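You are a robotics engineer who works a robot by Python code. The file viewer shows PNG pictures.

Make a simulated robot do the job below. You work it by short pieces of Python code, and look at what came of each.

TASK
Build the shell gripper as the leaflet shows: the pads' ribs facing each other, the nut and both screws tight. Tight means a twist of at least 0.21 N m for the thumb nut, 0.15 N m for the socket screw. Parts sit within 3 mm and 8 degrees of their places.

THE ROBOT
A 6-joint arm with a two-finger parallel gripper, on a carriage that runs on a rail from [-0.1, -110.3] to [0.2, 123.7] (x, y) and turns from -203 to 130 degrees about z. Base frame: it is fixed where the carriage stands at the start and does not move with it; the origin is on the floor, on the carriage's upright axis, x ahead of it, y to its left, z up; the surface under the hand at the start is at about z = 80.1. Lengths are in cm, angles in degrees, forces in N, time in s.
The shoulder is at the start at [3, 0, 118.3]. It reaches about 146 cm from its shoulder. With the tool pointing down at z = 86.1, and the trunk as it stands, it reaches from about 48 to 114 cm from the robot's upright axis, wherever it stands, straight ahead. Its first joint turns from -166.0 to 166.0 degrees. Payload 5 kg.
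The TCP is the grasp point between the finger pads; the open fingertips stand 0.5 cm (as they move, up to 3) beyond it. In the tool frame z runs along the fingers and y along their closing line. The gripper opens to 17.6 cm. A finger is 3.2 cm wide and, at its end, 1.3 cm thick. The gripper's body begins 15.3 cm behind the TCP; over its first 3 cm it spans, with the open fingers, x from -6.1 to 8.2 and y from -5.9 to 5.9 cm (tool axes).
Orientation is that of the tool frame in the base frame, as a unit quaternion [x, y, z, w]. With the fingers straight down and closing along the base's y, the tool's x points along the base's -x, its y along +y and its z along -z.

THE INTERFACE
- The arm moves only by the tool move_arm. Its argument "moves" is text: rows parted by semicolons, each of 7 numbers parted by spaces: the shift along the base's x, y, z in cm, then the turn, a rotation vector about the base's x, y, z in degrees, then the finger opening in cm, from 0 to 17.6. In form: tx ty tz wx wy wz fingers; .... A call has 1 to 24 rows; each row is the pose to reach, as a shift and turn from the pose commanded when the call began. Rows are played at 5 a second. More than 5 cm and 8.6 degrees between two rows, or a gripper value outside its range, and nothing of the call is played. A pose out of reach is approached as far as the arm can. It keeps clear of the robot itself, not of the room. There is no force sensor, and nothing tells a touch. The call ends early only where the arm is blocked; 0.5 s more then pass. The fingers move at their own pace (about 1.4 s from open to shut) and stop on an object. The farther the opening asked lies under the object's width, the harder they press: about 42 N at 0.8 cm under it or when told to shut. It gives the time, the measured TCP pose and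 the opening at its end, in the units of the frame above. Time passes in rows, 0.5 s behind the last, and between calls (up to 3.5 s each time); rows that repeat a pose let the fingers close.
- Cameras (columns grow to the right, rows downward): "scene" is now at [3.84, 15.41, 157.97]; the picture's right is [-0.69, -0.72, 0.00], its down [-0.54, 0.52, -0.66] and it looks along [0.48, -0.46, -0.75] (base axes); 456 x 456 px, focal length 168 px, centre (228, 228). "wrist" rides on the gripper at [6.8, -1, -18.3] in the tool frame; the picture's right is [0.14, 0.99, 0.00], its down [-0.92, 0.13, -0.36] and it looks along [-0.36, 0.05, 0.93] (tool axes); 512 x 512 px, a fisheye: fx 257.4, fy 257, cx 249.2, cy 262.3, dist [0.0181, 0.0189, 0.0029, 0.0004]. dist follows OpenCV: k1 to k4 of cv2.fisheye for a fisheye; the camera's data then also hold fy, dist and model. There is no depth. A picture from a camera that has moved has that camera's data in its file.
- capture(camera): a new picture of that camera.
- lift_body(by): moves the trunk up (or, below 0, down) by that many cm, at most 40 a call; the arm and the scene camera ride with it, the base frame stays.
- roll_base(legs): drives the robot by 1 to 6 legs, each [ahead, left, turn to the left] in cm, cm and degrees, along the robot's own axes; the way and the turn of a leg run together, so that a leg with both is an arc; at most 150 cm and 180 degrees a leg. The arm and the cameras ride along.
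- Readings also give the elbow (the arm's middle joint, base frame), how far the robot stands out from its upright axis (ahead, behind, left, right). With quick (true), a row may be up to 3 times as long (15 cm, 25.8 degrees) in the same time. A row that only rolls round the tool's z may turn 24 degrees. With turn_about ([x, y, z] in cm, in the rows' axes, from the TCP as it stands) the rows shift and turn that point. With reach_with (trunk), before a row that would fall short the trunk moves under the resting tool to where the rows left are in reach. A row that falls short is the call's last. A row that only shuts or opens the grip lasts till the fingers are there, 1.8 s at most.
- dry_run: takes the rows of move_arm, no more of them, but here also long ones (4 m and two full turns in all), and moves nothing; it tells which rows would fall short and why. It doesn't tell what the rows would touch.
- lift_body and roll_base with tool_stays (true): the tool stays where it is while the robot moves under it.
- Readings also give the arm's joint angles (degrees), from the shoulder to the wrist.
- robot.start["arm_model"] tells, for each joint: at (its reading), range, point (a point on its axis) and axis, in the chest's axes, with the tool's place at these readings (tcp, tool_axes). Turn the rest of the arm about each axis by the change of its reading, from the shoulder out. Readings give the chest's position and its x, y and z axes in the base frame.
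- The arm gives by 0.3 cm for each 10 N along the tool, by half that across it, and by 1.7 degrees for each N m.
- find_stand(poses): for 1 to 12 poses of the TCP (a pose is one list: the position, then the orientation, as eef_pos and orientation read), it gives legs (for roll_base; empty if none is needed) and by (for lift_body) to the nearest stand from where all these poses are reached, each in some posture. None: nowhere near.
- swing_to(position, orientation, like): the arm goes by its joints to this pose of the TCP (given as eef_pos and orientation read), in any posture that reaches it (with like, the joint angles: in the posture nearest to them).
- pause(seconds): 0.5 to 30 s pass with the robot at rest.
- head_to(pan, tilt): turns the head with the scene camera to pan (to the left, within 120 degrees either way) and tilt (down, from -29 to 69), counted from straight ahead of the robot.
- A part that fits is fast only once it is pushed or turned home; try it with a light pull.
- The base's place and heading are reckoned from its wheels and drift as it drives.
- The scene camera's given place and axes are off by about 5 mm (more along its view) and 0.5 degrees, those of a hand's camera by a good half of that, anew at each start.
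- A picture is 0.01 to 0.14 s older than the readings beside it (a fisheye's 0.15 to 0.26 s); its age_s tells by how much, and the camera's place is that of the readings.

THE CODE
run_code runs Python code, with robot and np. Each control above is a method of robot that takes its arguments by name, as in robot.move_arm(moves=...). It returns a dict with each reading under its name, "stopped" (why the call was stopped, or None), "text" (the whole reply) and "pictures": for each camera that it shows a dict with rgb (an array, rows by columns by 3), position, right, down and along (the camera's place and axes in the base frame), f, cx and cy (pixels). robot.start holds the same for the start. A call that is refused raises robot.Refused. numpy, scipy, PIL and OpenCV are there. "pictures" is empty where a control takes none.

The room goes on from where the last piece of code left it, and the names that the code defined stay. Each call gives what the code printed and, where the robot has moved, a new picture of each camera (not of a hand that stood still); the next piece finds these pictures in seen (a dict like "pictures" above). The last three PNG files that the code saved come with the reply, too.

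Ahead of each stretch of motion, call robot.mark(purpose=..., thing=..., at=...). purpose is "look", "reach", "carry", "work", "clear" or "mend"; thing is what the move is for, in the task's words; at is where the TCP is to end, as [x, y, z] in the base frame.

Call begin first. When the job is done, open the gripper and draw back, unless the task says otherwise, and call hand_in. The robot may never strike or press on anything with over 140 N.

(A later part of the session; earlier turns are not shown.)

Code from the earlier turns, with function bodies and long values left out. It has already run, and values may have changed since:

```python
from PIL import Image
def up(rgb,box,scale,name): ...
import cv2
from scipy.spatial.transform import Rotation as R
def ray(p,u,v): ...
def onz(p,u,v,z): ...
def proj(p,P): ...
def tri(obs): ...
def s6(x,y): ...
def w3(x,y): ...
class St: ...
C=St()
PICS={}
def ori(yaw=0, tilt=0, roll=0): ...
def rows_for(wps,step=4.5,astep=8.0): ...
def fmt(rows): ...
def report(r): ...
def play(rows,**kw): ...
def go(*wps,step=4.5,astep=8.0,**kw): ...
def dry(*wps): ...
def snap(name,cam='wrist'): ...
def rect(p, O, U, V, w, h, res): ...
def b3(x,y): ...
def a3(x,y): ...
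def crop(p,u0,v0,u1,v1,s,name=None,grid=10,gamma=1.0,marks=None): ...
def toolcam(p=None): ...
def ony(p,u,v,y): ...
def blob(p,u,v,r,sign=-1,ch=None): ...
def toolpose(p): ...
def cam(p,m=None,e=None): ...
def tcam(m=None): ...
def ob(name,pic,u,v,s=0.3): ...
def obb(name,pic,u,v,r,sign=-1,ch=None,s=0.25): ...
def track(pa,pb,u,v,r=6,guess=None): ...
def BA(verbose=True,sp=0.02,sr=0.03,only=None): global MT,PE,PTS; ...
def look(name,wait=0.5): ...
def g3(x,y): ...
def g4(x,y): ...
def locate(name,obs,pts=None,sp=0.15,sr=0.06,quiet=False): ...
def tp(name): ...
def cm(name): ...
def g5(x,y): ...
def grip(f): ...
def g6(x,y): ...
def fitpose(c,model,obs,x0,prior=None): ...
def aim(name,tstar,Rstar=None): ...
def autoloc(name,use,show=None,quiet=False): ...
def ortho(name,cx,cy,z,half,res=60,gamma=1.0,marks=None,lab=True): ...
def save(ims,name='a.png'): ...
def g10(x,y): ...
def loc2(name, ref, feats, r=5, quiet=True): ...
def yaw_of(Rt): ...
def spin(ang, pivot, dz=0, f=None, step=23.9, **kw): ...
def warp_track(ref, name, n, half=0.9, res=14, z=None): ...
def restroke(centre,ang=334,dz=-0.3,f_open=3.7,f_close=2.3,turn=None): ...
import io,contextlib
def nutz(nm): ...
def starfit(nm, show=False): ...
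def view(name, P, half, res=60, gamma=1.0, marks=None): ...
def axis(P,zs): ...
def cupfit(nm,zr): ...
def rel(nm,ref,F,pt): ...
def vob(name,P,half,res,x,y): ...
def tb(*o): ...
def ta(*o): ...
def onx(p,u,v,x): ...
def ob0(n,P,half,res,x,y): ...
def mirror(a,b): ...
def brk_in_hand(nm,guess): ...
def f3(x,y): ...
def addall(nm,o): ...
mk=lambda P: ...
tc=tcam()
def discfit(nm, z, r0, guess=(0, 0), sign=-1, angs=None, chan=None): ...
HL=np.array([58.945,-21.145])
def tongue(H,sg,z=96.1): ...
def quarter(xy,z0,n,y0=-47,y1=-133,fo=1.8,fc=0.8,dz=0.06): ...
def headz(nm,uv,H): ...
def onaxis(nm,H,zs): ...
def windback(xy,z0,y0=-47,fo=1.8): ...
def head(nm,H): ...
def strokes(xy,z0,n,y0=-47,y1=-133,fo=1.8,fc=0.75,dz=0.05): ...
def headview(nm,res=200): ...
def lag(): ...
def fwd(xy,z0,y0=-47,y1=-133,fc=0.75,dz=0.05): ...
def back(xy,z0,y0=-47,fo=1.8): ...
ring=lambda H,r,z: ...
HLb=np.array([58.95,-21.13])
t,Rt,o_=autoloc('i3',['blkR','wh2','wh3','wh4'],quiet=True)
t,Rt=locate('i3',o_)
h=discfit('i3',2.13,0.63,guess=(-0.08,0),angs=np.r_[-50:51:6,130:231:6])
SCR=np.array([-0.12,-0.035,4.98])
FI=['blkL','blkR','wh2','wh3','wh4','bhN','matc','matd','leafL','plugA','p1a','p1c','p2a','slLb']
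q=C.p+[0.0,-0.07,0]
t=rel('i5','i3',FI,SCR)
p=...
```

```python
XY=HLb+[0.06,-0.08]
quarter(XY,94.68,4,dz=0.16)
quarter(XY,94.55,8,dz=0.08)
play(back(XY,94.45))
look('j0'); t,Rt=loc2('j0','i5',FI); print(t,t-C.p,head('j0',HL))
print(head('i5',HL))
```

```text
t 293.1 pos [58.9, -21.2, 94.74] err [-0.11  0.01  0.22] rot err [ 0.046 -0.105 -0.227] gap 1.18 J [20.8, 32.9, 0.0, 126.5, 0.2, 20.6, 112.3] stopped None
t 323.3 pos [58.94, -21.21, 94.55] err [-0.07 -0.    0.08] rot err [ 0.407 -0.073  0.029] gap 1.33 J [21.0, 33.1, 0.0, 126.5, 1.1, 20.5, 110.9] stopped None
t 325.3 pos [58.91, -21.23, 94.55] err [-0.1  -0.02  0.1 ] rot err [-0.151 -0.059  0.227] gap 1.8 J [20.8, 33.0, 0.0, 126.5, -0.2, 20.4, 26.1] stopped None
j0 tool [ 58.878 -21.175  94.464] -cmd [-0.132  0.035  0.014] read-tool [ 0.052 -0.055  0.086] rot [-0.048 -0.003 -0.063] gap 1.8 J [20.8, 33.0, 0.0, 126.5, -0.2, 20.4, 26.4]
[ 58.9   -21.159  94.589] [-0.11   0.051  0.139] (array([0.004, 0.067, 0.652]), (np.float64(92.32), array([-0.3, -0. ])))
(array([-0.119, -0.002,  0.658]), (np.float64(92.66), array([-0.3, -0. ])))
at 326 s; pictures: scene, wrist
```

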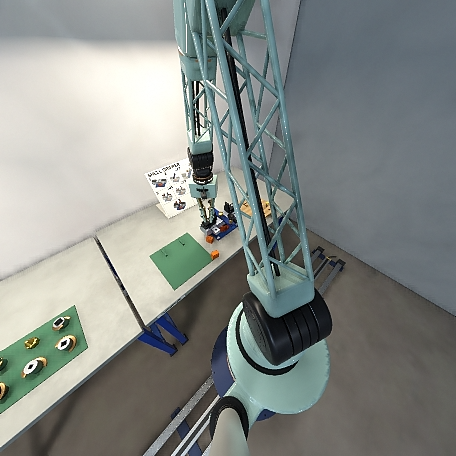

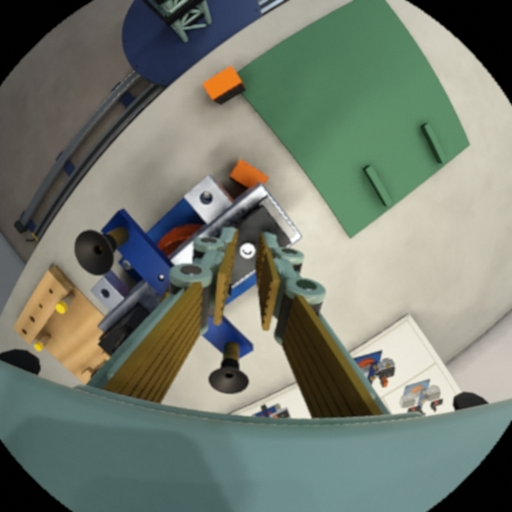

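```python
XY=HLb+[0.08,-0.06]
for k in range(8):
    with contextlib.redirect_stdout(io.StringIO()):
        rows=fwd(XY,94.42)
        r0=play(([] if k==0 else back(XY,94.42))+rows[:1])
        r1=play(rows[1:])
    print(k,r0['finger_gap'],r1['finger_gap'],np.degrees((R.from_quat(r1['orientation'])*C.R.inv()).as_rotvec()))
    if abs(r0['finger_gap']-r1['finger_gap'])>0.05: break
```

```text
0 1.3 1.3 [-0.046  0.105  0.029]
1 1.3 1.3 [-0.799  0.402 -0.482]
2 1.3 1.3 [-0.197  0.165 -0.332]
3 1.16 1.16 [ 0.165  0.197 -0.076]
4 1.31 1.23 [ 0.302 -0.119 -0.076]
at 345 s; pictures: scene, wrist
```

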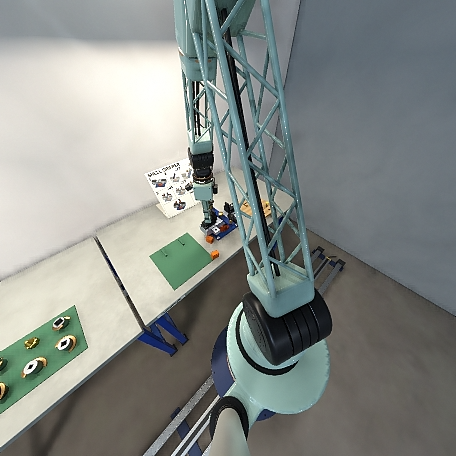

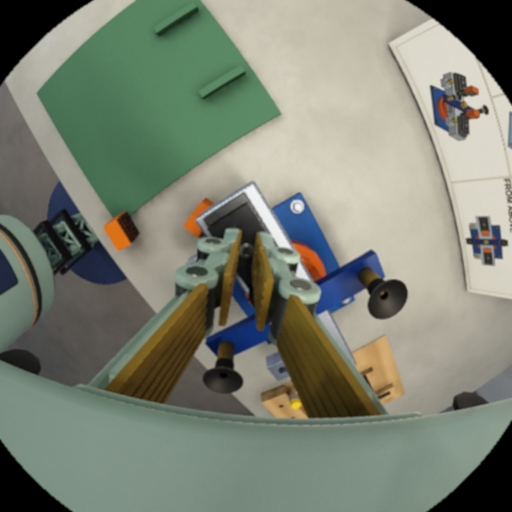

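```python
play(back(XY,94.4))
look('j1'); t,Rt=loc2('j1','j0',FI); print(t,t-C.p,head('j1',HL))
grip(0.4); print(lag()[:2])
for k in range(3):
    with contextlib.redirect_stdout(io.StringIO()): r=spin(-25,np.zeros(3),step=3.6)
    print(np.degrees((R.from_quat(r['orientation'])*C.R.inv()).as_rotvec()),r['finger_gap'],lag()[:2])
```

```text
t 347.0 pos [59.06, -21.23, 94.49] err [ 0.03 -0.04  0.09] rot err [ 0.105 -0.046  0.227] gap 1.74 J [20.8, 33.1, 0.0, 126.5, 0.2, 20.4, 25.9] stopped None
j1 tool [ 58.981 -21.082  94.431] -cmd [-0.049  0.108  0.031] read-tool [ 0.089 -0.158  0.059] rot [ 0.082  0.03  -0.149] gap 1.74 J [20.8, 33.1, 0.0, 126.5, 0.2, 20.4, 26.1]
[ 58.977 -21.053  94.516] [-0.053  0.137  0.116] (array([ 0.033, -0.049,  0.644]), (np.float64(92.09), array([-0.5, -0. ])))
t 348.3 pos [59.04, -21.26, 94.47] err [ 0.01 -0.07  0.07] rot err [ 0.059 -0.151  0.076] gap 1.28 J [20.8, 33.1, 0.0, 126.5, 0.2, 20.3, 26.0] stopped None
(array([ 0.078,  0.018, -0.111]), 1.28)
[-0.253  0.042  0.232] 1.28 (array([-0.15 ,  0.039,  0.137]), 1.28)
[ 0.238 -0.096  0.353] 1.17 (array([ 0.972, -0.442, -0.026]), 1.17)
[ 0.946 -0.524  0.31 ] 1.28 (array([-0.05 ,  0.338, -0.195]), 1.28)
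at 356 s; pictures: scene, wrist
```

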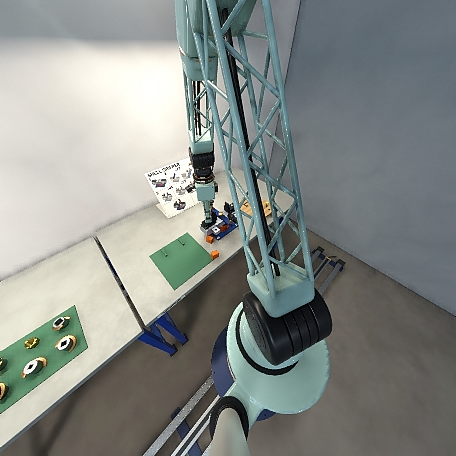

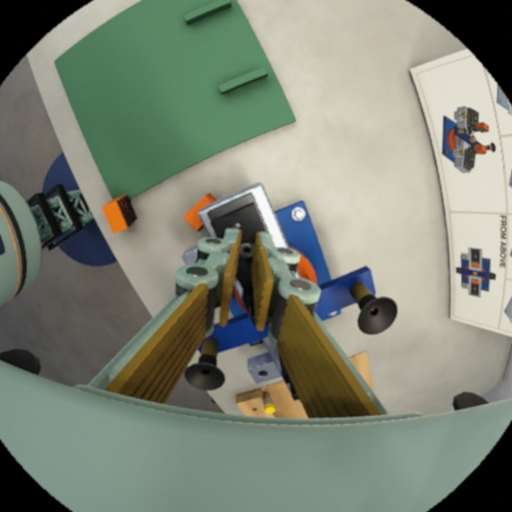

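```python
robot.mark(purpose='look',thing='socket screw',at=[58.95,-21.13,94.4])
grip(1.8)
r=spin(-10.8,np.zeros(3),step=3.6)
print(np.degrees((R.from_quat(r['orientation'])*C.R.inv()).as_rotvec()),r['finger_gap'],lag()[:2])
PICS['j2']=PICS['tmp']
```

```text
t 356.4 pos [59.07, -21.16, 94.41] err [0.04 0.03 0.01] rot err [0.    0.    0.254] gap 1.79 J [20.7, 33.1, 0.0, 126.5, 0.0, 20.3, 101.2] stopped None
t 357.3 pos [58.88, -21.2, 94.49] err [-0.15 -0.01  0.09] rot err [-0.105 -0.046  0.085] gap 1.75 J [20.8, 33.1, 0.0, 126.6, 0.0, 20.3, 111.9] stopped None
[-0.105 -0.046  0.085] 1.75 (array([-0.01 , -0.096,  0.126]), 1.75)
at 358 s; pictures: scene, wrist
```

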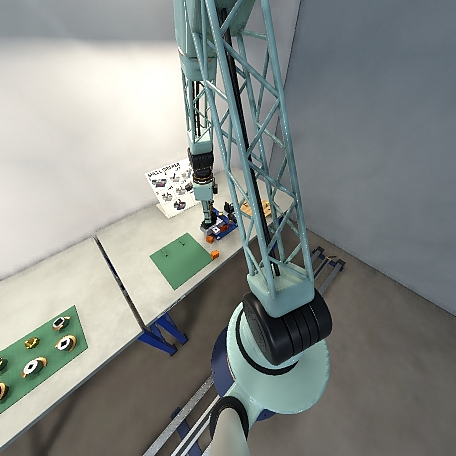

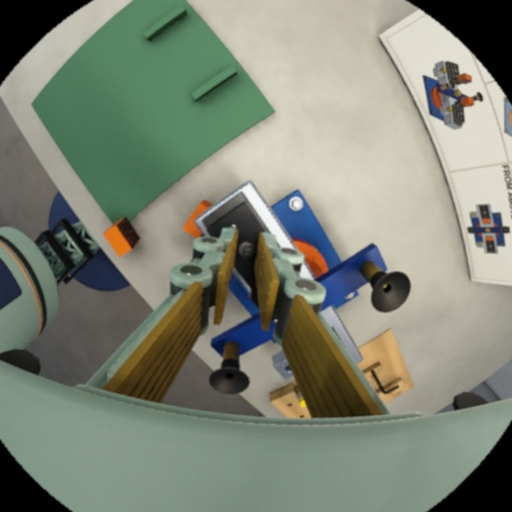

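```python
robot.mark(purpose='work',thing='socket screw',at=[58.95,-21.13,94.4])
go((C.p,ori(-97),1.8),astep=12)
go((None,None,1.8),(None,None,0.4))
look('j3'); z0=toolpose(PICS['j3'])[0][2]
go((C.p+[0,0,0.6],),(C.p+[0,0,1.2],))
look('j4'); print('rise',toolpose(PICS['j4'])[0][2]-z0)
go((C.p-[0,0,1.1],))
look('j5')
for n in ('j3','j4','j5'):
    print(n,PICS[n]['tcp'],PICS[n]['gap'])
save([crop(PICS[n],222,215,278,275,9,gamma=0.6) for n in ('j3','j4','j5')])
```

```text
t 358.8 pos [58.89, -21.19, 94.5] err [-0.14 -0.    0.1 ] rot err [-0.01  -0.162  0.191] gap 1.8 J [20.8, 33.1, 0.0, 126.6, 0.2, 20.2, 75.8] stopped None
t 360.1 pos [58.9, -21.19, 94.52] err [-0.13 -0.    0.12] rot err [ 0.076 -0.086 -0.218] gap 1.15 J [20.8, 33.1, 0.0, 126.5, 0.2, 20.3, 76.2] stopped None
j3 tool [ 59.041 -21.201  94.492] -cmd [ 0.011 -0.011  0.092] read-tool [-0.141  0.011  0.028] rot [ 0.067 -0.155 -0.282] gap 1.15 J [20.8, 33.1, 0.0, 126.5, 0.2, 20.3, 76.2]
t 361.6 pos [58.97, -21.2, 95.63] err [-0.06 -0.01  0.03] rot err [ 0.     0.    -0.218] gap 0.39 J [20.8, 32.1, 0.0, 126.2, 0.1, 21.7, 76.2] stopped None
j4 tool [ 59.049 -21.216  95.685] -cmd [ 0.019 -0.026  0.085] read-tool [-0.069  0.006 -0.045] rot [ 0.048 -0.175 -0.185] gap 0.39 J [20.8, 32.0, 0.0, 126.2, 0.2, 21.6, 76.2]
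rise 1.1923530829712945
t 362.7 pos [59.07, -21.29, 94.92] err [ 0.04 -0.1   0.42] rot err [ 0.     0.    -0.132] gap 0.0 J [20.9, 32.8, 0.0, 126.2, 0.3, 21.0, 76.0] stopped None
j5 tool [ 59.046 -21.233  94.789] -cmd [ 0.016 -0.043  0.289] read-tool [ 0.014 -0.057  0.111] rot [ 0.091 -0.055 -0.303] gap 0.0 J [20.8, 32.8, 0.0, 126.3, 0.3, 20.9, 76.1]
j3 [ 58.9  -21.19  94.52] 1.15
j4 [ 58.98 -21.21  95.64] 0.39
j5 [ 59.06 -21.29  94.9 ] 0.0
at 363 s; pictures: scene, wrist, a.png
```

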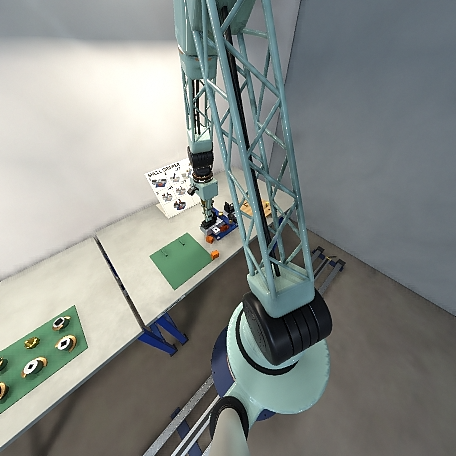

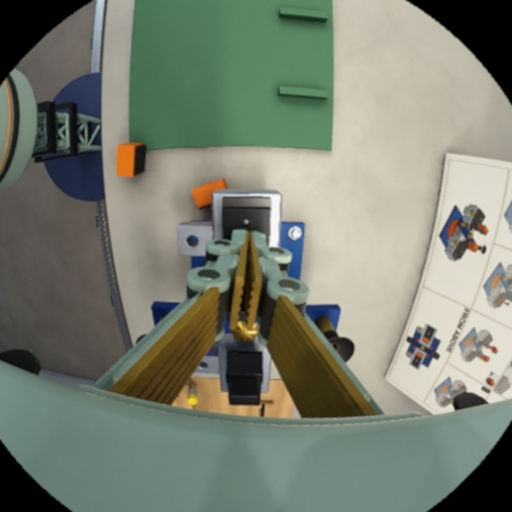

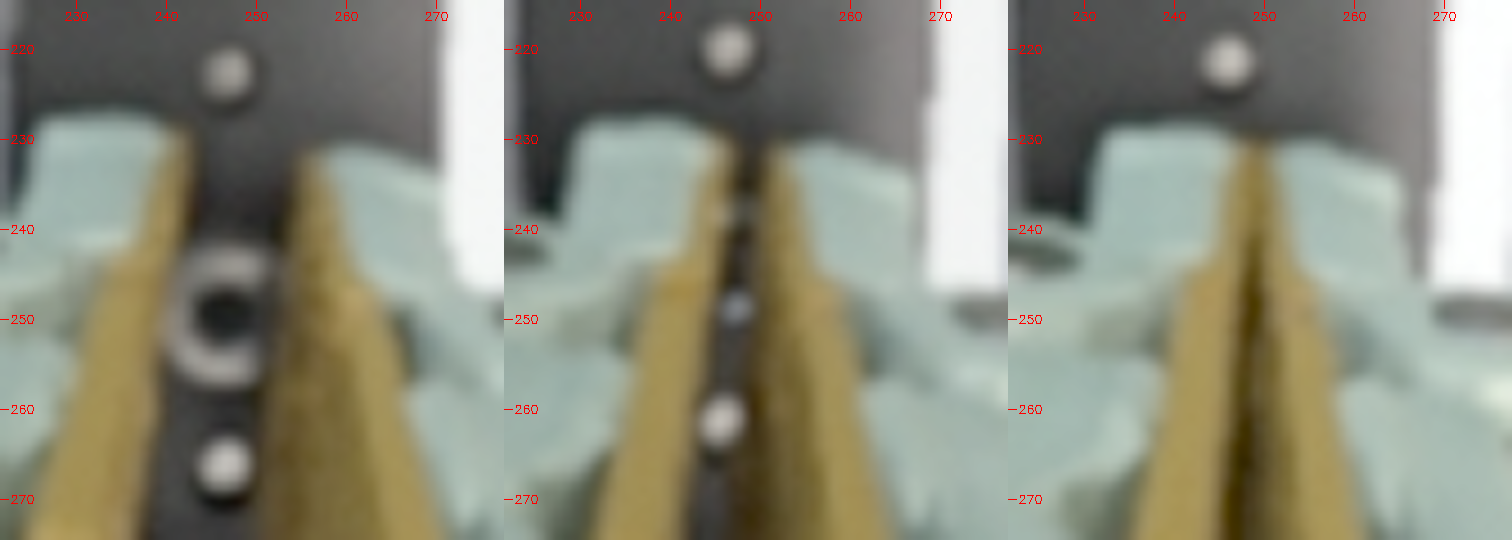

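```python
t,Rt,o_=autoloc('c1',['holeR','blkR','wh4','wh3','wh2'],quiet=True)
def ortho2(name,x0,x1,y0,y1,z,res,gamma=0.7,marks=None):
    c=cm(name); im=rect(c,[x0,y0,z],[0,1,0],[1,0,0],y1-y0,x1-x0,res); im=(255*(im/255.)**gamma).astype(np.uint8).copy()
    for k in range(int(np.ceil(y0)),int(y1)+1):
        x=int((k-y0)*res); cv2.line(im,(x,0),(x,7),(255,0,0),1); cv2.putText(im,str(k),(x-12,18),0,0.38,(255,0,0),1)
    for k in range(int(np.ceil(x0)),int(x1)+1):
        y=int((k-x0)*res); cv2.line(im,(0,y),(7,y),(255,0,0),1); cv2.putText(im,str(k),(8,y+4),0,0.38,(255,0,0),1)
    for m in (marks if marks is not None else []): cv2.drawMarker(im,(int(round((m[1]-y0)*res)),int(round((m[0]-x0)*res))),(0,255,0),cv2.MARKER_CROSS,9,1)
    cv2.putText(im,name+' z=%.2f'%z,(30,im.shape[0]-8),0,0.45,(0,0,255),1)
    return im
save([[ortho2(n,60,67,-67,-54,81.6,60) for n in r] for r in (('c0','c1'),('i2','w11'),('w12','g0'))])
# hole sizes
for n in ('wh4','wh3','wh2'):
    P=PTS[n]; im=rect(cm('i0'),P+[-1,-1,0],[0,1,0],[1,0,0],2,2,50)[...,0].astype(float); bg=np.median(im[:8]); lo=np.percentile(im,2)
    print(n,P,2*np.sqrt((im<(bg+lo)/2).sum()/np.pi)/50)
```

```text
wh4 [ 46.421 -52.794  82.31 ] 0.7898654169668589
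wh3 [ 46.418 -57.766  82.332] 0.7946866138224807
wh2 [ 46.435 -62.749  82.327] 1.2559017270542787
at 363 s; pictures: a.png
```

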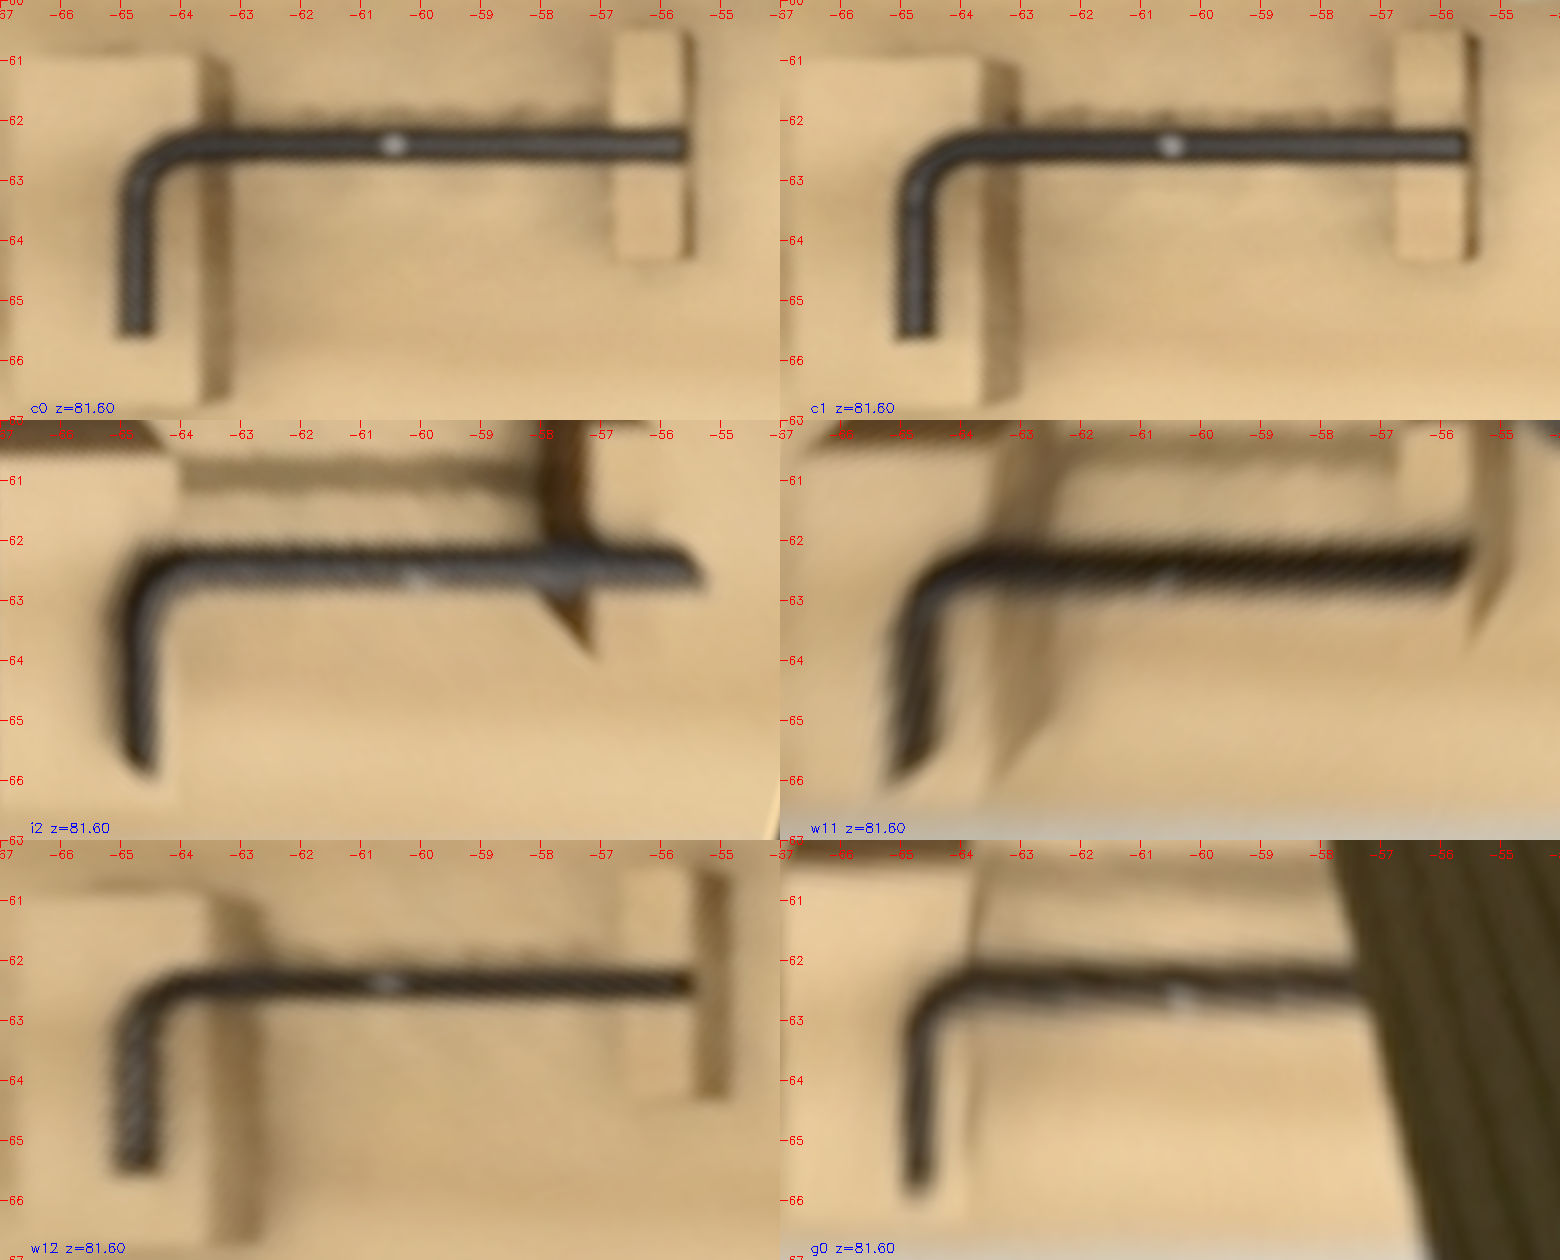

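```python
import inspect
print(C.p, C.R.as_quat(), C.f)
print({k:np.round(v,2).tolist() for k,v in PTS.items()})
```

```text
[ 59.03 -21.19  94.5 ] [0.749 0.663 0.    0.   ] 0.40000000000000013
{'holeR': [58.93, -39.54, 89.94], 'holeL': [58.95, -21.14, 89.93], 'blkR': [53.43, -38.84, 87.84], 'blkL': [53.43, -21.86, 87.87], 'bar0': [72.9, -22.49, 81.6], 'bar1': [71.21, -24.39, 81.55], 'bar2': [74.65, -20.57, 81.47], 'post1': [67.41, -28.79, 84.66], 'post2': [78.67, -16.28, 84.11], 'pinN': [56.35, -30.34, 89.24], 'pinF': [61.49, -30.36, 89.12], 'tip2': [78.74, -16.28, 85.14], 'cupA': [57.56, -52.38, 81.84], 'leafR': [86.78, -51.51, 80.34], 'barc3': [78.65, -13.83, 81.42], 'barc1': [67.08, -31.3, 81.7], 'leafnut': [88.98, -40.62, 84.34], 'tip1': [67.49, -28.81, 85.68], 'barc2': [64.71, -29.18, 81.79], 'barc4': [81.05, -15.79, 81.0], 'boltR': [65.12, -38.07, 81.11], 'boltL': [65.12, -22.63, 81.06], 'plateR': [66.35, -39.42, 80.46], 'plateL': [66.38, -21.33, 80.39], 'board': [68.87, -49.93, 79.83], 'matc': [69.42, -11.85, 80.12], 'matd': [69.4, 13.12, 80.16], 'pinLi': [58.93, -23.15, 90.79], 'pinLo': [58.94, -19.15, 90.78], 'pinRi': [58.93, -37.55, 90.77], 'pinRo': [58.92, -41.54, 90.79], 'stud': [58.9, -30.36, 90.82], 'fA1': [53.84, -3.26, 81.66], 'fA0': [54.99, -1.64, 81.66], 'fA2': [56.14, -0.0, 81.66], 'fB2': [46.33, -24.79, 81.26], 'fB0': [46.06, -22.81, 81.24], 'fB1': [45.8, -20.82, 81.26], 'studB': [58.85, -30.37, 88.3], 'cupB': [41.93, -45.93, 81.67], 'wh4': [46.42, -52.79, 82.31], 'wh3': [46.42, -57.77, 82.33], 'wh2': [46.43, -62.75, 82.33], 'wh1': [46.43, -68.21, 82.34], 'plugA': [49.83, -51.39, 84.48], 'plugB': [50.75, -65.7, 84.02], 'scrA': [41.39, -62.41, 82.63], 'scrAb': [41.38, -62.43, 79.88], 'nut': [44.67, -39.41, 81.52], 'keyS': [65.63, -64.6, 81.79], 'keyL':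 [62.48, -55.61, 81.51], 'boardb': [68.94, -70.9, 80.0], 'blockc': [43.91, -49.83, 82.27], 'P2': [67.43, -30.42, 92.26], 'T2': [67.44, -30.42, 93.34], 'P1': [50.51, -30.39, 92.37], 'T1': [50.53, -30.38, 93.4], 'scrB': [48.52, -80.71, 82.64], 'keyD': [62.41, -60.32, 81.85], 'bhN': [56.36, -30.37, 89.39], 'bhF': [61.57, -30.36, 89.37], 'leafL': [87.5, -9.4, 80.35], 'p1a': [43.03, -14.8, 83.31], 'p2a': [52.41, -17.02, 83.25], 'slLa': [56.75, -17.09, 89.72], 'slLb': [61.08, -17.12, 89.9], 'p1b': [45.3, -15.2, 83.36], 'p1d': [43.68, -11.12, 84.0], 'p2d': [56.18, -15.84, 82.94], 'p2b': [53.21, -19.29, 83.27], 'p1c': [45.93, -11.41, 83.41]}
at 363 s; pictures: none, as the robot has not moved
```

```python
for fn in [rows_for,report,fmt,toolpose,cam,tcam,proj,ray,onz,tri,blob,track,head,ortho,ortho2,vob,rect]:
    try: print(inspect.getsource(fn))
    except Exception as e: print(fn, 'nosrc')
s=snap('sc_now','scene'); w=snap('w_now')
Image.fromarray(cv2.resize(s['rgb'],None,fx=2,fy=2,interpolation=cv2.INTER_CUBIC)).save('a.png')
Image.fromarray(cv2.resize(w['rgb'],None,fx=2,fy=2,interpolation=cv2.INTER_CUBIC)).save('b.png')
print(list(PICS.keys()))
print(C.last['text'])
```

```text
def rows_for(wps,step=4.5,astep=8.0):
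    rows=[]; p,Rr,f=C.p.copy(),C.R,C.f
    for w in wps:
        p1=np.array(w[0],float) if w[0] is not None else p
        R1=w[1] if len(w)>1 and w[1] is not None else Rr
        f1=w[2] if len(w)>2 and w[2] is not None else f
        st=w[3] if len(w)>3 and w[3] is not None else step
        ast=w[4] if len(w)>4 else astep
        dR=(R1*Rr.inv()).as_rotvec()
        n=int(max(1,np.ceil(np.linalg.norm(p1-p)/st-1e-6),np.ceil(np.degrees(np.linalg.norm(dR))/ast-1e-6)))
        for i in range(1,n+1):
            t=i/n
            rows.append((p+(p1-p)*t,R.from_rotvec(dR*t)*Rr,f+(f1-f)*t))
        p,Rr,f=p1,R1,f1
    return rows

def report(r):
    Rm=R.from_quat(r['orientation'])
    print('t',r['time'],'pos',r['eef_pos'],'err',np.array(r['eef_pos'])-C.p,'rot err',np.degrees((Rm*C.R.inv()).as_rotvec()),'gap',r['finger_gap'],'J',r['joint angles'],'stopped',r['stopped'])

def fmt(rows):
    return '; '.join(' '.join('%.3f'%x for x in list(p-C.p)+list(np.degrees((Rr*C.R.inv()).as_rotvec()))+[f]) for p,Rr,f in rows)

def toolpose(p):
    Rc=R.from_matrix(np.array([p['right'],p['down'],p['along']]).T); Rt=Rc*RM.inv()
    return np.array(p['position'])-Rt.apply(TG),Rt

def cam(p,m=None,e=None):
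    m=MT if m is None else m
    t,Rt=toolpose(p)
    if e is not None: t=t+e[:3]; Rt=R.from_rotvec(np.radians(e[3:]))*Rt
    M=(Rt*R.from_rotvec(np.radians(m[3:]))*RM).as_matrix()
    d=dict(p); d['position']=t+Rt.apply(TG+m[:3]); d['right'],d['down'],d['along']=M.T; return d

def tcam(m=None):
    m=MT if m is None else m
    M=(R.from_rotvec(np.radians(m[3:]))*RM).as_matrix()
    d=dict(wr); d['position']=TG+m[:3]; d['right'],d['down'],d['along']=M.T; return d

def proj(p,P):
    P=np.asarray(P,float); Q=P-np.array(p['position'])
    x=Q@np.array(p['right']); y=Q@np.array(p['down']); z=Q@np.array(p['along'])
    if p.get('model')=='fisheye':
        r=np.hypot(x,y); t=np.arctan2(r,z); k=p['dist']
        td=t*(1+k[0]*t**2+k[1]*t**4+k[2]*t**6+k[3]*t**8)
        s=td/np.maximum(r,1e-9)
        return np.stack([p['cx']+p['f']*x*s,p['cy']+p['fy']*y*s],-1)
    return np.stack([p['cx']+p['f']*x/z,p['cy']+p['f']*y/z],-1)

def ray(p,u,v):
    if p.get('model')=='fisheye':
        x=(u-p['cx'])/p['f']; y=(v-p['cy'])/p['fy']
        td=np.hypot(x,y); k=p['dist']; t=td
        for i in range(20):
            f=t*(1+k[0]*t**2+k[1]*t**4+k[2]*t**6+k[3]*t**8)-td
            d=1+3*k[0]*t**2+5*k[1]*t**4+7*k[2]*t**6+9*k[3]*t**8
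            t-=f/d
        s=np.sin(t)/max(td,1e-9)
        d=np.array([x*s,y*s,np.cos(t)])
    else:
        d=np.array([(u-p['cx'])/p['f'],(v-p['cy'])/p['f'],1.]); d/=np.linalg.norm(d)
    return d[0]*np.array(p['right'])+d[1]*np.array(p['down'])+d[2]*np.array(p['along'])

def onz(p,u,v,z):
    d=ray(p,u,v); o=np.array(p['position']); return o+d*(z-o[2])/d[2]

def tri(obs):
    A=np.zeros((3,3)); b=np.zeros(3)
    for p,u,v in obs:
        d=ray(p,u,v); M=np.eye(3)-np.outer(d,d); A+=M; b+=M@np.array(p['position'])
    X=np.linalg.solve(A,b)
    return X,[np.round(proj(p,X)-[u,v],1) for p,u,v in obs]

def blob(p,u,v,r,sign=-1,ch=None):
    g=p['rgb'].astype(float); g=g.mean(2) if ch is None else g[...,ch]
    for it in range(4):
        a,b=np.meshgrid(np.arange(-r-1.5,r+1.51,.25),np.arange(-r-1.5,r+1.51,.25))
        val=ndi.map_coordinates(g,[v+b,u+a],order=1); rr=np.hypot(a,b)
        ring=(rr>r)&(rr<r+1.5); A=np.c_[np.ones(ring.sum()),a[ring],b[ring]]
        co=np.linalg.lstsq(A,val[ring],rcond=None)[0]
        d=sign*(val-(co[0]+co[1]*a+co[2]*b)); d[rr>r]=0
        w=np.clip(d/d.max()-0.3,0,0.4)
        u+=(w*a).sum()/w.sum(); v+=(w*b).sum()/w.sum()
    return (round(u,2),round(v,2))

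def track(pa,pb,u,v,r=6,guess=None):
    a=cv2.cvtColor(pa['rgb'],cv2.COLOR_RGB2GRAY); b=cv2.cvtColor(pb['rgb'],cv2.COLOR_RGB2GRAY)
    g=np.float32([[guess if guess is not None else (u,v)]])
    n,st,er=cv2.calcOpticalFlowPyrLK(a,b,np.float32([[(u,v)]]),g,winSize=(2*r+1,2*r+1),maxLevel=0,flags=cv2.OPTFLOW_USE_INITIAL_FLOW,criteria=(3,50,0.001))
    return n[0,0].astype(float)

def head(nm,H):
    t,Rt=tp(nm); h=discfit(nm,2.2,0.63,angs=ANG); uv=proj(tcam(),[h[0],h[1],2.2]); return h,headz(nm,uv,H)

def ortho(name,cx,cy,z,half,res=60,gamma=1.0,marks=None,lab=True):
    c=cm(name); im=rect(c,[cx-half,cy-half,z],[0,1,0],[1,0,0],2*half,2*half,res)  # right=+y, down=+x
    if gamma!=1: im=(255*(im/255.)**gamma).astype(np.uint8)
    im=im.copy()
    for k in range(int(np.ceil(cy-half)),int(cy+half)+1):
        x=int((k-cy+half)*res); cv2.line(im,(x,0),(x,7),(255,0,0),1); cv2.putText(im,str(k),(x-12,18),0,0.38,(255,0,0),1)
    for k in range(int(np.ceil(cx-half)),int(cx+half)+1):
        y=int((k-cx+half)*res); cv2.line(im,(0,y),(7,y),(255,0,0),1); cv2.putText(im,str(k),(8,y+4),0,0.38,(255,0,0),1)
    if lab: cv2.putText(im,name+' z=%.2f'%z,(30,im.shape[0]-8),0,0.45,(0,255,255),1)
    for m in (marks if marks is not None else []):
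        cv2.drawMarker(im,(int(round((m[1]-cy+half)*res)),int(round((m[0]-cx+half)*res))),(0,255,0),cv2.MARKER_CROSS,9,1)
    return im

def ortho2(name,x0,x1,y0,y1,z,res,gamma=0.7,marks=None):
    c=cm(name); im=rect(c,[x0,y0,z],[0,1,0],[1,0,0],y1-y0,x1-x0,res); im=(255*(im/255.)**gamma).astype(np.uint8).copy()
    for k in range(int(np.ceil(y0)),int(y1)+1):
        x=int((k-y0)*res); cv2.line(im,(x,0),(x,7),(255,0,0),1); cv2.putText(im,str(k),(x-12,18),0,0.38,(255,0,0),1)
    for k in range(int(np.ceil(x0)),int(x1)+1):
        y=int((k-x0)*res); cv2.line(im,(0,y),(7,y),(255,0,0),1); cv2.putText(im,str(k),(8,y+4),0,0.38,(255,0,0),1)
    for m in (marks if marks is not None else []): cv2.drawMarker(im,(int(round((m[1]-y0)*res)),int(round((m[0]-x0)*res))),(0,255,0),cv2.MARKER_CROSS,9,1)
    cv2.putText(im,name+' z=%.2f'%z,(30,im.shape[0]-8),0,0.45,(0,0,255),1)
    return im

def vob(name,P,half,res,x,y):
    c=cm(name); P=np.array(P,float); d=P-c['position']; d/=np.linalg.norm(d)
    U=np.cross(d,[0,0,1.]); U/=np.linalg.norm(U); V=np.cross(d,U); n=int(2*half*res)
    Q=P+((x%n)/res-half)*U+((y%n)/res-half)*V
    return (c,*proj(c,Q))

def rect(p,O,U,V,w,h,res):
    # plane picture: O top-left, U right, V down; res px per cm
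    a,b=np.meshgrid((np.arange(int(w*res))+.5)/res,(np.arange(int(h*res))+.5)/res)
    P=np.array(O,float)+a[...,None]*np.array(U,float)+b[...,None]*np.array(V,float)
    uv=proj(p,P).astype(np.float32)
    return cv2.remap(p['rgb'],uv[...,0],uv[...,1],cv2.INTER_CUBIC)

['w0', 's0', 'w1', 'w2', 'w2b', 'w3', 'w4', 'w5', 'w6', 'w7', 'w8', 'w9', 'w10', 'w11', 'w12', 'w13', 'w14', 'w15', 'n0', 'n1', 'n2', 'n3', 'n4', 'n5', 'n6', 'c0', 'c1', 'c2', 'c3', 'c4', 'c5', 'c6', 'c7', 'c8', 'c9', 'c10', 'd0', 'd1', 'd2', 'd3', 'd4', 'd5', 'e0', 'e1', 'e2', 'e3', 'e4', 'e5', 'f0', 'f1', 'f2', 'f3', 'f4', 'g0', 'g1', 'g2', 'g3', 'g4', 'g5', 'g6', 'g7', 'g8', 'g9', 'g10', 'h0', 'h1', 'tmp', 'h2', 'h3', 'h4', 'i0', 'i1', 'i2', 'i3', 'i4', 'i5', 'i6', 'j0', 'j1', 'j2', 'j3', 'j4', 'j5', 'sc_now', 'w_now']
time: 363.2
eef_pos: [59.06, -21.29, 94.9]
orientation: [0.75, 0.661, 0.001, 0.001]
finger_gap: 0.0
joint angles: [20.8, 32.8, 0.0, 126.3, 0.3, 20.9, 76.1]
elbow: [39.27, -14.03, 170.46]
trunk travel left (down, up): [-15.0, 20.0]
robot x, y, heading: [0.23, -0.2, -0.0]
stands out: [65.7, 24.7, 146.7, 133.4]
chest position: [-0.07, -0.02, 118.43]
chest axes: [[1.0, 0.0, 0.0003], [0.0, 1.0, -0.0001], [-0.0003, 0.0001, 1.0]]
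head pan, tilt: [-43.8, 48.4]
at 363 s; pictures: a.png, b.png
```

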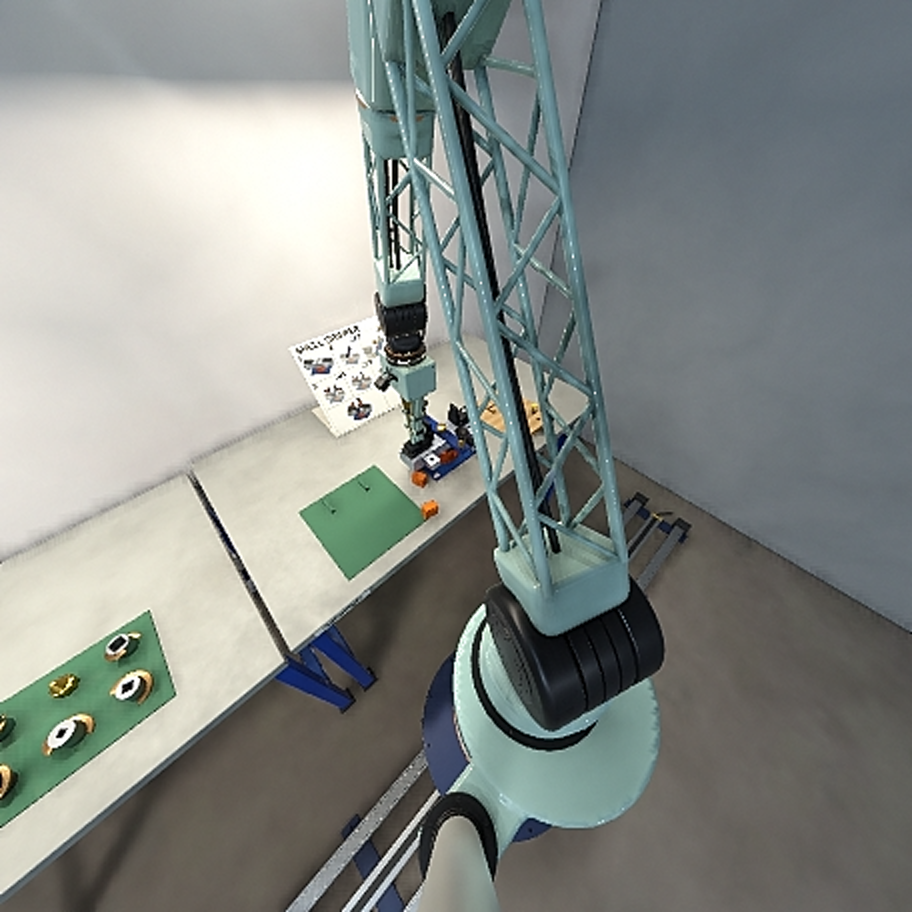

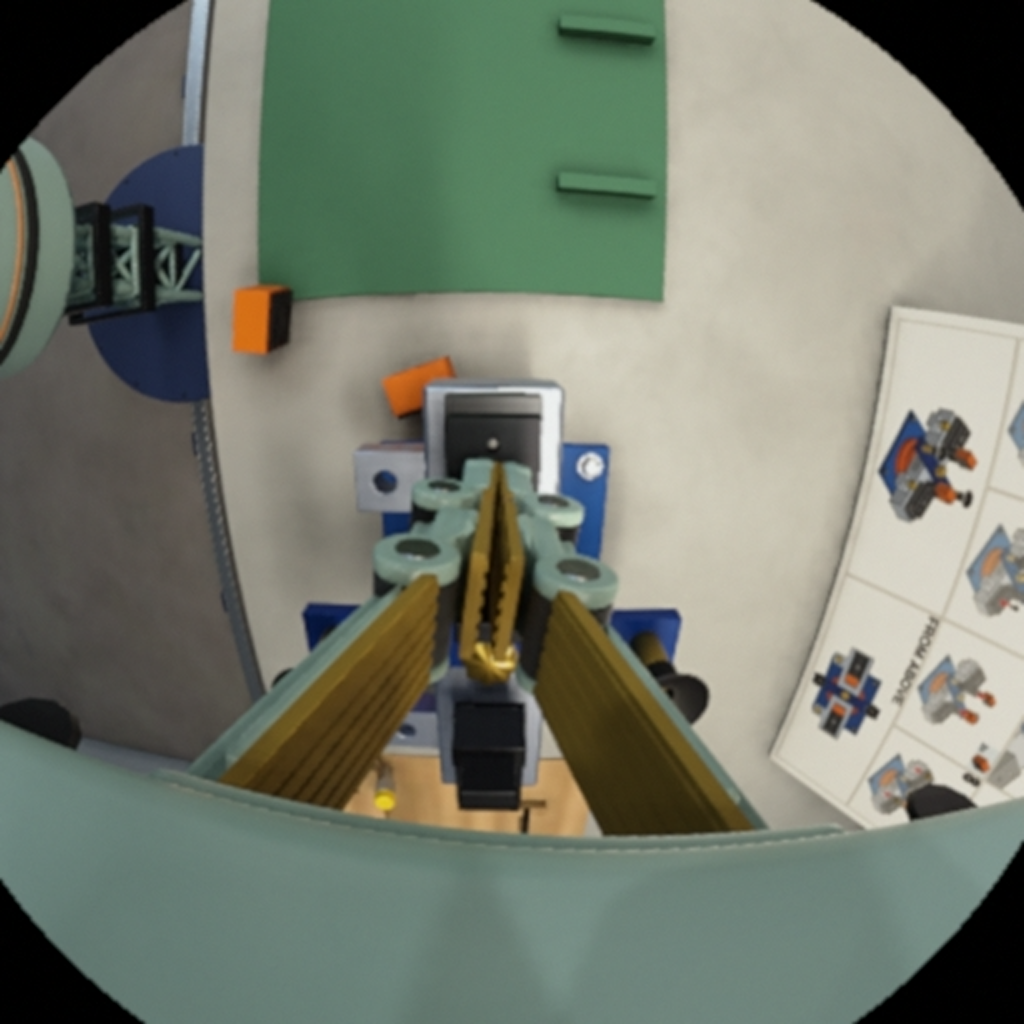

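```python
K=np.array([62.42,-60,81.6])
L=[]
for n,p in PICS.items():
    if p.get('model')!='fisheye' or n=='tmp': continue
    c=cm(n); uv=proj(c,K); d=np.linalg.norm(K-c['position'])
    if 10<uv[0]<500 and 10<uv[1]<400: L.append((round(d,1),n,np.round(uv).tolist(),np.round(c['position'],1).tolist()))
L.sort(); 
for l in L[:14]: print(l)
save([[view(L[i][1],[63,-60,81.3],7,40,0.8) for i in (0,1)],[view(L[i][1],[63,-60,81.3],7,40,0.8) for i in (2,3)]],'a.png')
```

```text
(np.float64(23.4), 'c1', [351.0, 241.0], [63.7, -49.2, 102.3])
(np.float64(26.3), 'c0', [337.0, 231.0], [63.8, -49.5, 105.7])
(np.float64(32.6), 'i2', [473.0, 232.0], [43.4, -75.9, 102.7])
(np.float64(34.9), 'i1', [455.0, 225.0], [43.3, -76.0, 105.9])
(np.float64(35.0), 'g2', [287.0, 399.0], [34.7, -61.4, 102.8])
(np.float64(35.8), 'd1', [405.0, 364.0], [41.8, -39.3, 102.2])
(np.float64(36.1), 'i0', [276.0, 273.0], [51.3, -50.0, 114.5])
(np.float64(36.5), 'w11', [41.0, 331.0], [38.0, -41.2, 101.3])
(np.float64(37.0), 'g0', [282.0, 383.0], [34.6, -61.1, 106.0])
(np.float64(38.1), 'd0', [393.0, 348.0], [41.6, -39.0, 105.6])
(np.float64(38.5), 'w10', [60.0, 313.0], [38.3, -41.5, 105.2])
(np.float64(40.1), 'w13', [428.0, 96.0], [64.7, -34.2, 112.2])
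(np.float64(40.3), 'g8', [344.0, 320.0], [63.1, -34.1, 112.4])
(np.float64(40.3), 'g9', [344.0, 320.0], [63.1, -34.0, 112.3])
at 363 s; pictures: a.png
```

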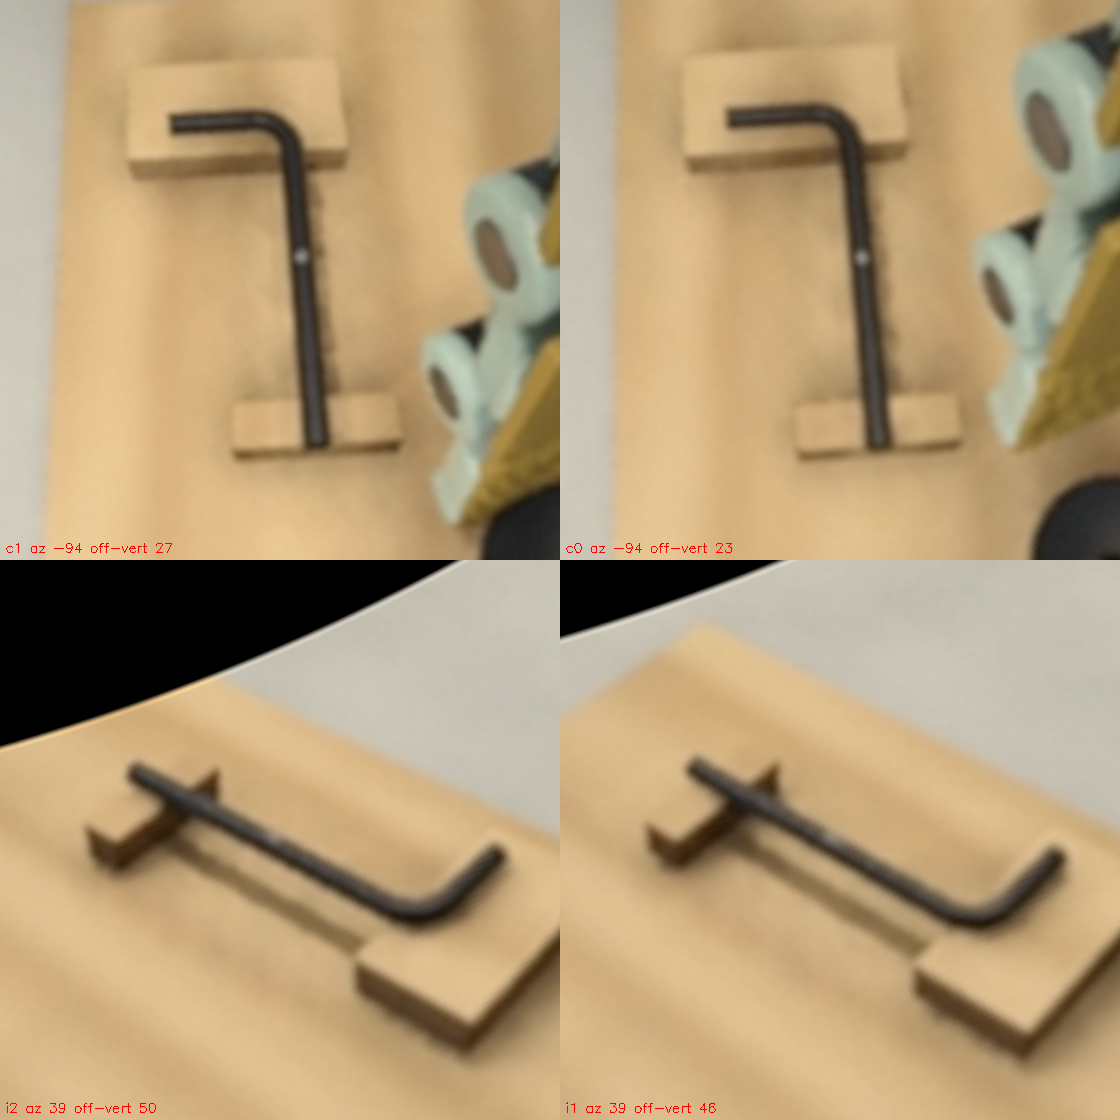

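```python
Rp=ori(-90,-45); Rh=ori(-90,45)
print(Rp.as_matrix().round(3)); print(Rh.as_matrix().round(3))
Pg=np.array([62.42,-62.43,83.44]); zt=Rp.apply([0,0,1])
tip_t=Rp.inv().apply(np.array([62.42,-55.55,81.6])-Pg); print('tip in tool',tip_t)
Ph=np.array([46.42,-57.77,80.3])-Rh.apply(tip_t); print('TCP at hole',Ph)
dry(([59.03,-21.19,100.5],),([60.5,-45,101],ori(-92,-22)),(Pg-6*zt,Rp),(Pg,),(Pg+[0,0,10],),(Ph+[0,0,6],Rh),(Ph,),([47.4,-57.77,96],ori(0)),([47.4,-57.77,90],),([47.4,-57.77,104],),([59.9,-39.5,104],),([59.9,-39.5,102],ori(-90)))
sc=PICS['sc_now']; print('floor/wall',onz(sc,310,229,0),onz(sc,450,312,0))
L=[]
for n,p in PICS.items():
    if p.get('model')!='fisheye' or n=='tmp': continue
    c=cm(n); K=PTS['wh3']; uv=proj(c,K); d=K-c['position']
    if 10<uv[0]<500 and 10<uv[1]<400: L.append((round(np.linalg.norm(d),1),n,round(np.degrees(np.arccos(-d[2]/np.linalg.norm(d))))))
L.sort(); print(L[:12])
save([[view(L[i][1],[46.42,-60,82.3],8,35,0.8) for i in (0,1)],[view(L[i][1],[46.42,-60,82.3],8,35,0.8) for i in (2,3)]],'a.png')
```

```text
[[-0.     1.    -0.   ]
 [ 0.707  0.     0.707]
 [ 0.707  0.    -0.707]]
[[-0.     1.     0.   ]
 [ 0.707  0.    -0.707]
 [-0.707  0.    -0.707]]
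tip in tool [3.564 0.    6.166]
TCP at hole [ 46.42 -55.93  87.18]
would fall short: row 6, 7, 8 (row 6: joint 6 at its end (1 is at the shoulder); short by 0.4 cm and 2.0 degrees; another posture of the arm reaches the last pose; with reach_with the robot looks for a place from which the rows are in reach)
floor/wall [  33.031 -154.687    0.   ] [ -99.205 -153.619    0.   ]
[(np.float64(23.8), 'g1', 31), (np.float64(23.9), 'g2', 31), (np.float64(26.5), 'w11', 44), (np.float64(26.7), 'g0', 27), (np.float64(27.5), 'd1', 44), (np.float64(27.5), 'i2', 42), (np.float64(27.8), 'c1', 44), (np.float64(29.2), 'w10', 38), (np.float64(30.0), 'i1', 38), (np.float64(30.3), 'c0', 39), (np.float64(30.3), 'd0', 40), (np.float64(33.4), 'i0', 16)]
at 363 s; pictures: scene, wrist, a.png
```

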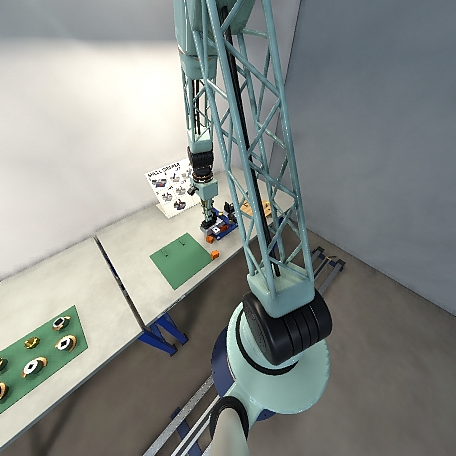

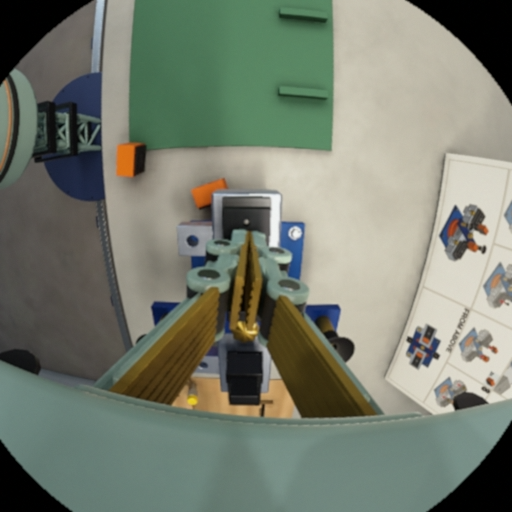

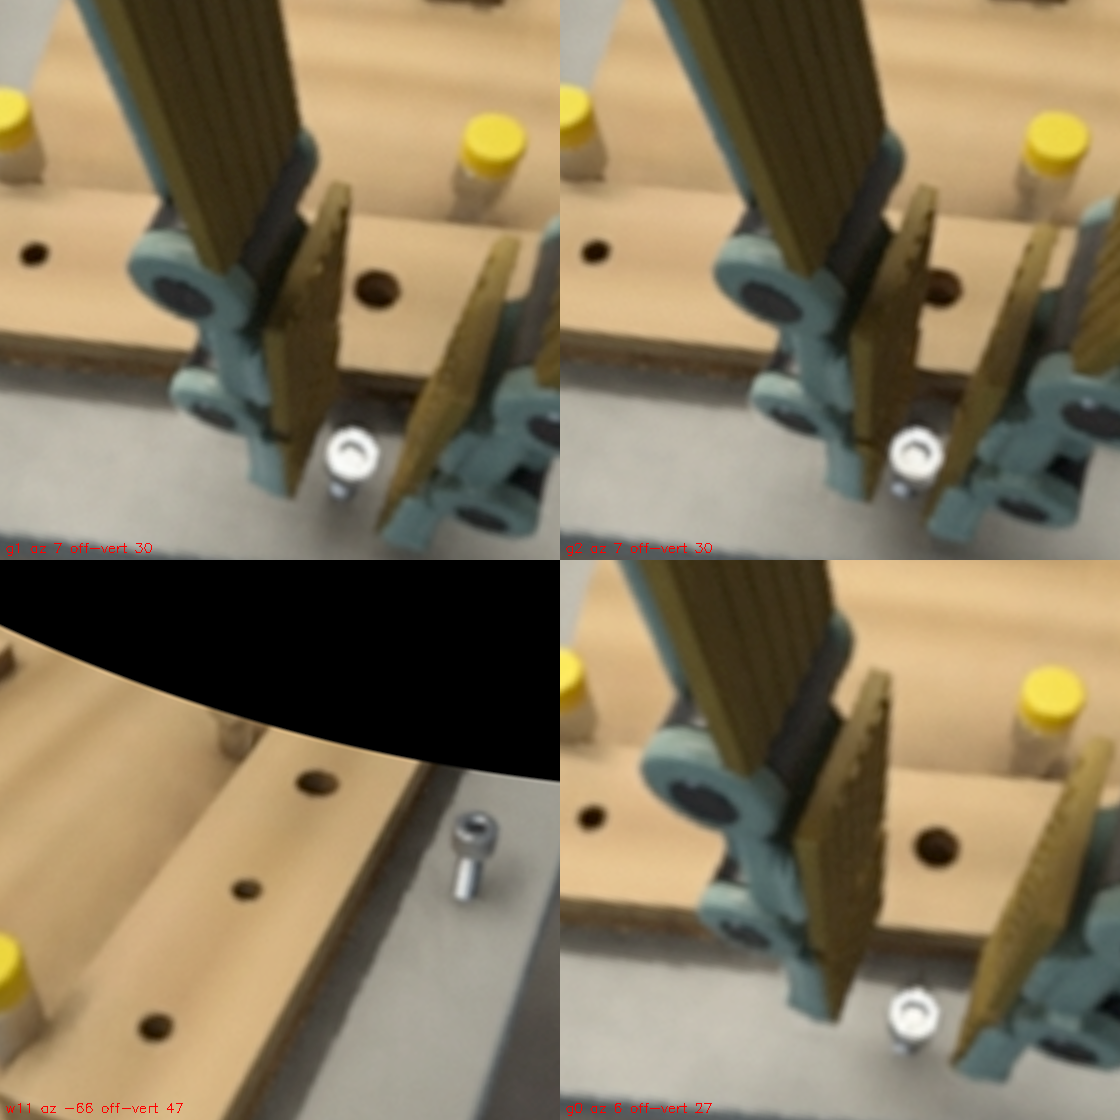

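```python
for yw in (-80,-70,-60,-45):
    Rh=ori(yw,45); Ph=np.array([46.42,-57.77,80.3])-Rh.apply(tip_t); print(yw,end=' ')
    dry(([59.03,-21.19,100.5],),([60.5,-45,101],ori(-92,-22)),(Pg-6*zt,Rp),(Pg,),(Pg+[0,0,10],),(Ph+[0,0,6],Rh),(Ph,),(Ph-5*Rh.apply([0,0,1]),),([47.4,-57.77,96],ori(yw+90)),([47.4,-57.77,90],),([47.4,-57.77,104],),([59.9,-39.5,104],),([59.9,-39.5,102],ori(-90)))
print(robot.start['arm_model'])
```

```text
-80 would fall short: row 6, 7, 8, 9, 10, 11, 12, 13 (row 6: joint 6 at its end (1 is at the shoulder); short by 1.2 cm and 6.0 degrees; another posture of the arm reaches the last pose; with reach_with the robot looks for a place from which the rows are in reach)
-70 would fall short: row 6, 7, 8, 9, 10, 11, 12, 13 (row 6: the arm can't take that pose from this posture; short by 5.2 cm and 27.0 degrees; another posture of the arm reaches the last pose; with reach_with the robot looks for a place from which the rows are in reach)
-60 would fall short: row 6, 7, 8, 9, 10, 11, 12, 13 (row 6: the arm can't take that pose from this posture; short by 5.4 cm and 29.0 degrees; another posture of the arm reaches the last pose; with reach_with the robot looks for a place from which the rows are in reach)
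-45 would fall short: row 6, 7, 8, 9 (row 6: the arm can't take that pose from this posture; short by 5.4 cm and 29.0 degrees; another posture of the arm reaches the last pose; with reach_with the robot looks for a place from which the rows are in reach)
{'at': [42.77, 25.26, 0.0, 112.05, -0.01, 42.69, -42.77], 'range': [[-164.0, 164.0], [-84.0, 118.0], [0.0, 0.0], [2.0, 147.0], [-164.0, 164.0], [-115.0, 115.0], [-172.0, 172.0]], 'point': [[3.0, 0.0, -17.8], [3.0, 0.0, 0.0], [9.1, -5.65, 17.62], [26.33, -21.59, 56.83], [36.25, -30.77, 48.82], [52.17, -45.5, 25.31], [52.17, -45.5, 18.31]], 'axis': [[0.0, 0.0, -1.0], [0.6791, 0.734, 0.0], [0.0, 0.0, 0.0], [0.6791, 0.734, 0.0], [0.4977, -0.4605, -0.735], [0.679, 0.7341, -0.0001], [0.0, -0.0001, -1.0]], 'slides': [False, False, False, False, False, False, False], 'tcp': [52.17, -45.5, -7.99], 'tool_axes': [[-1.0, 0.0, 0.0], [0.0, 1.0, -0.0001], [0.0, -0.0001, -1.0]]}
at 363 s; pictures: scene, wrist
```

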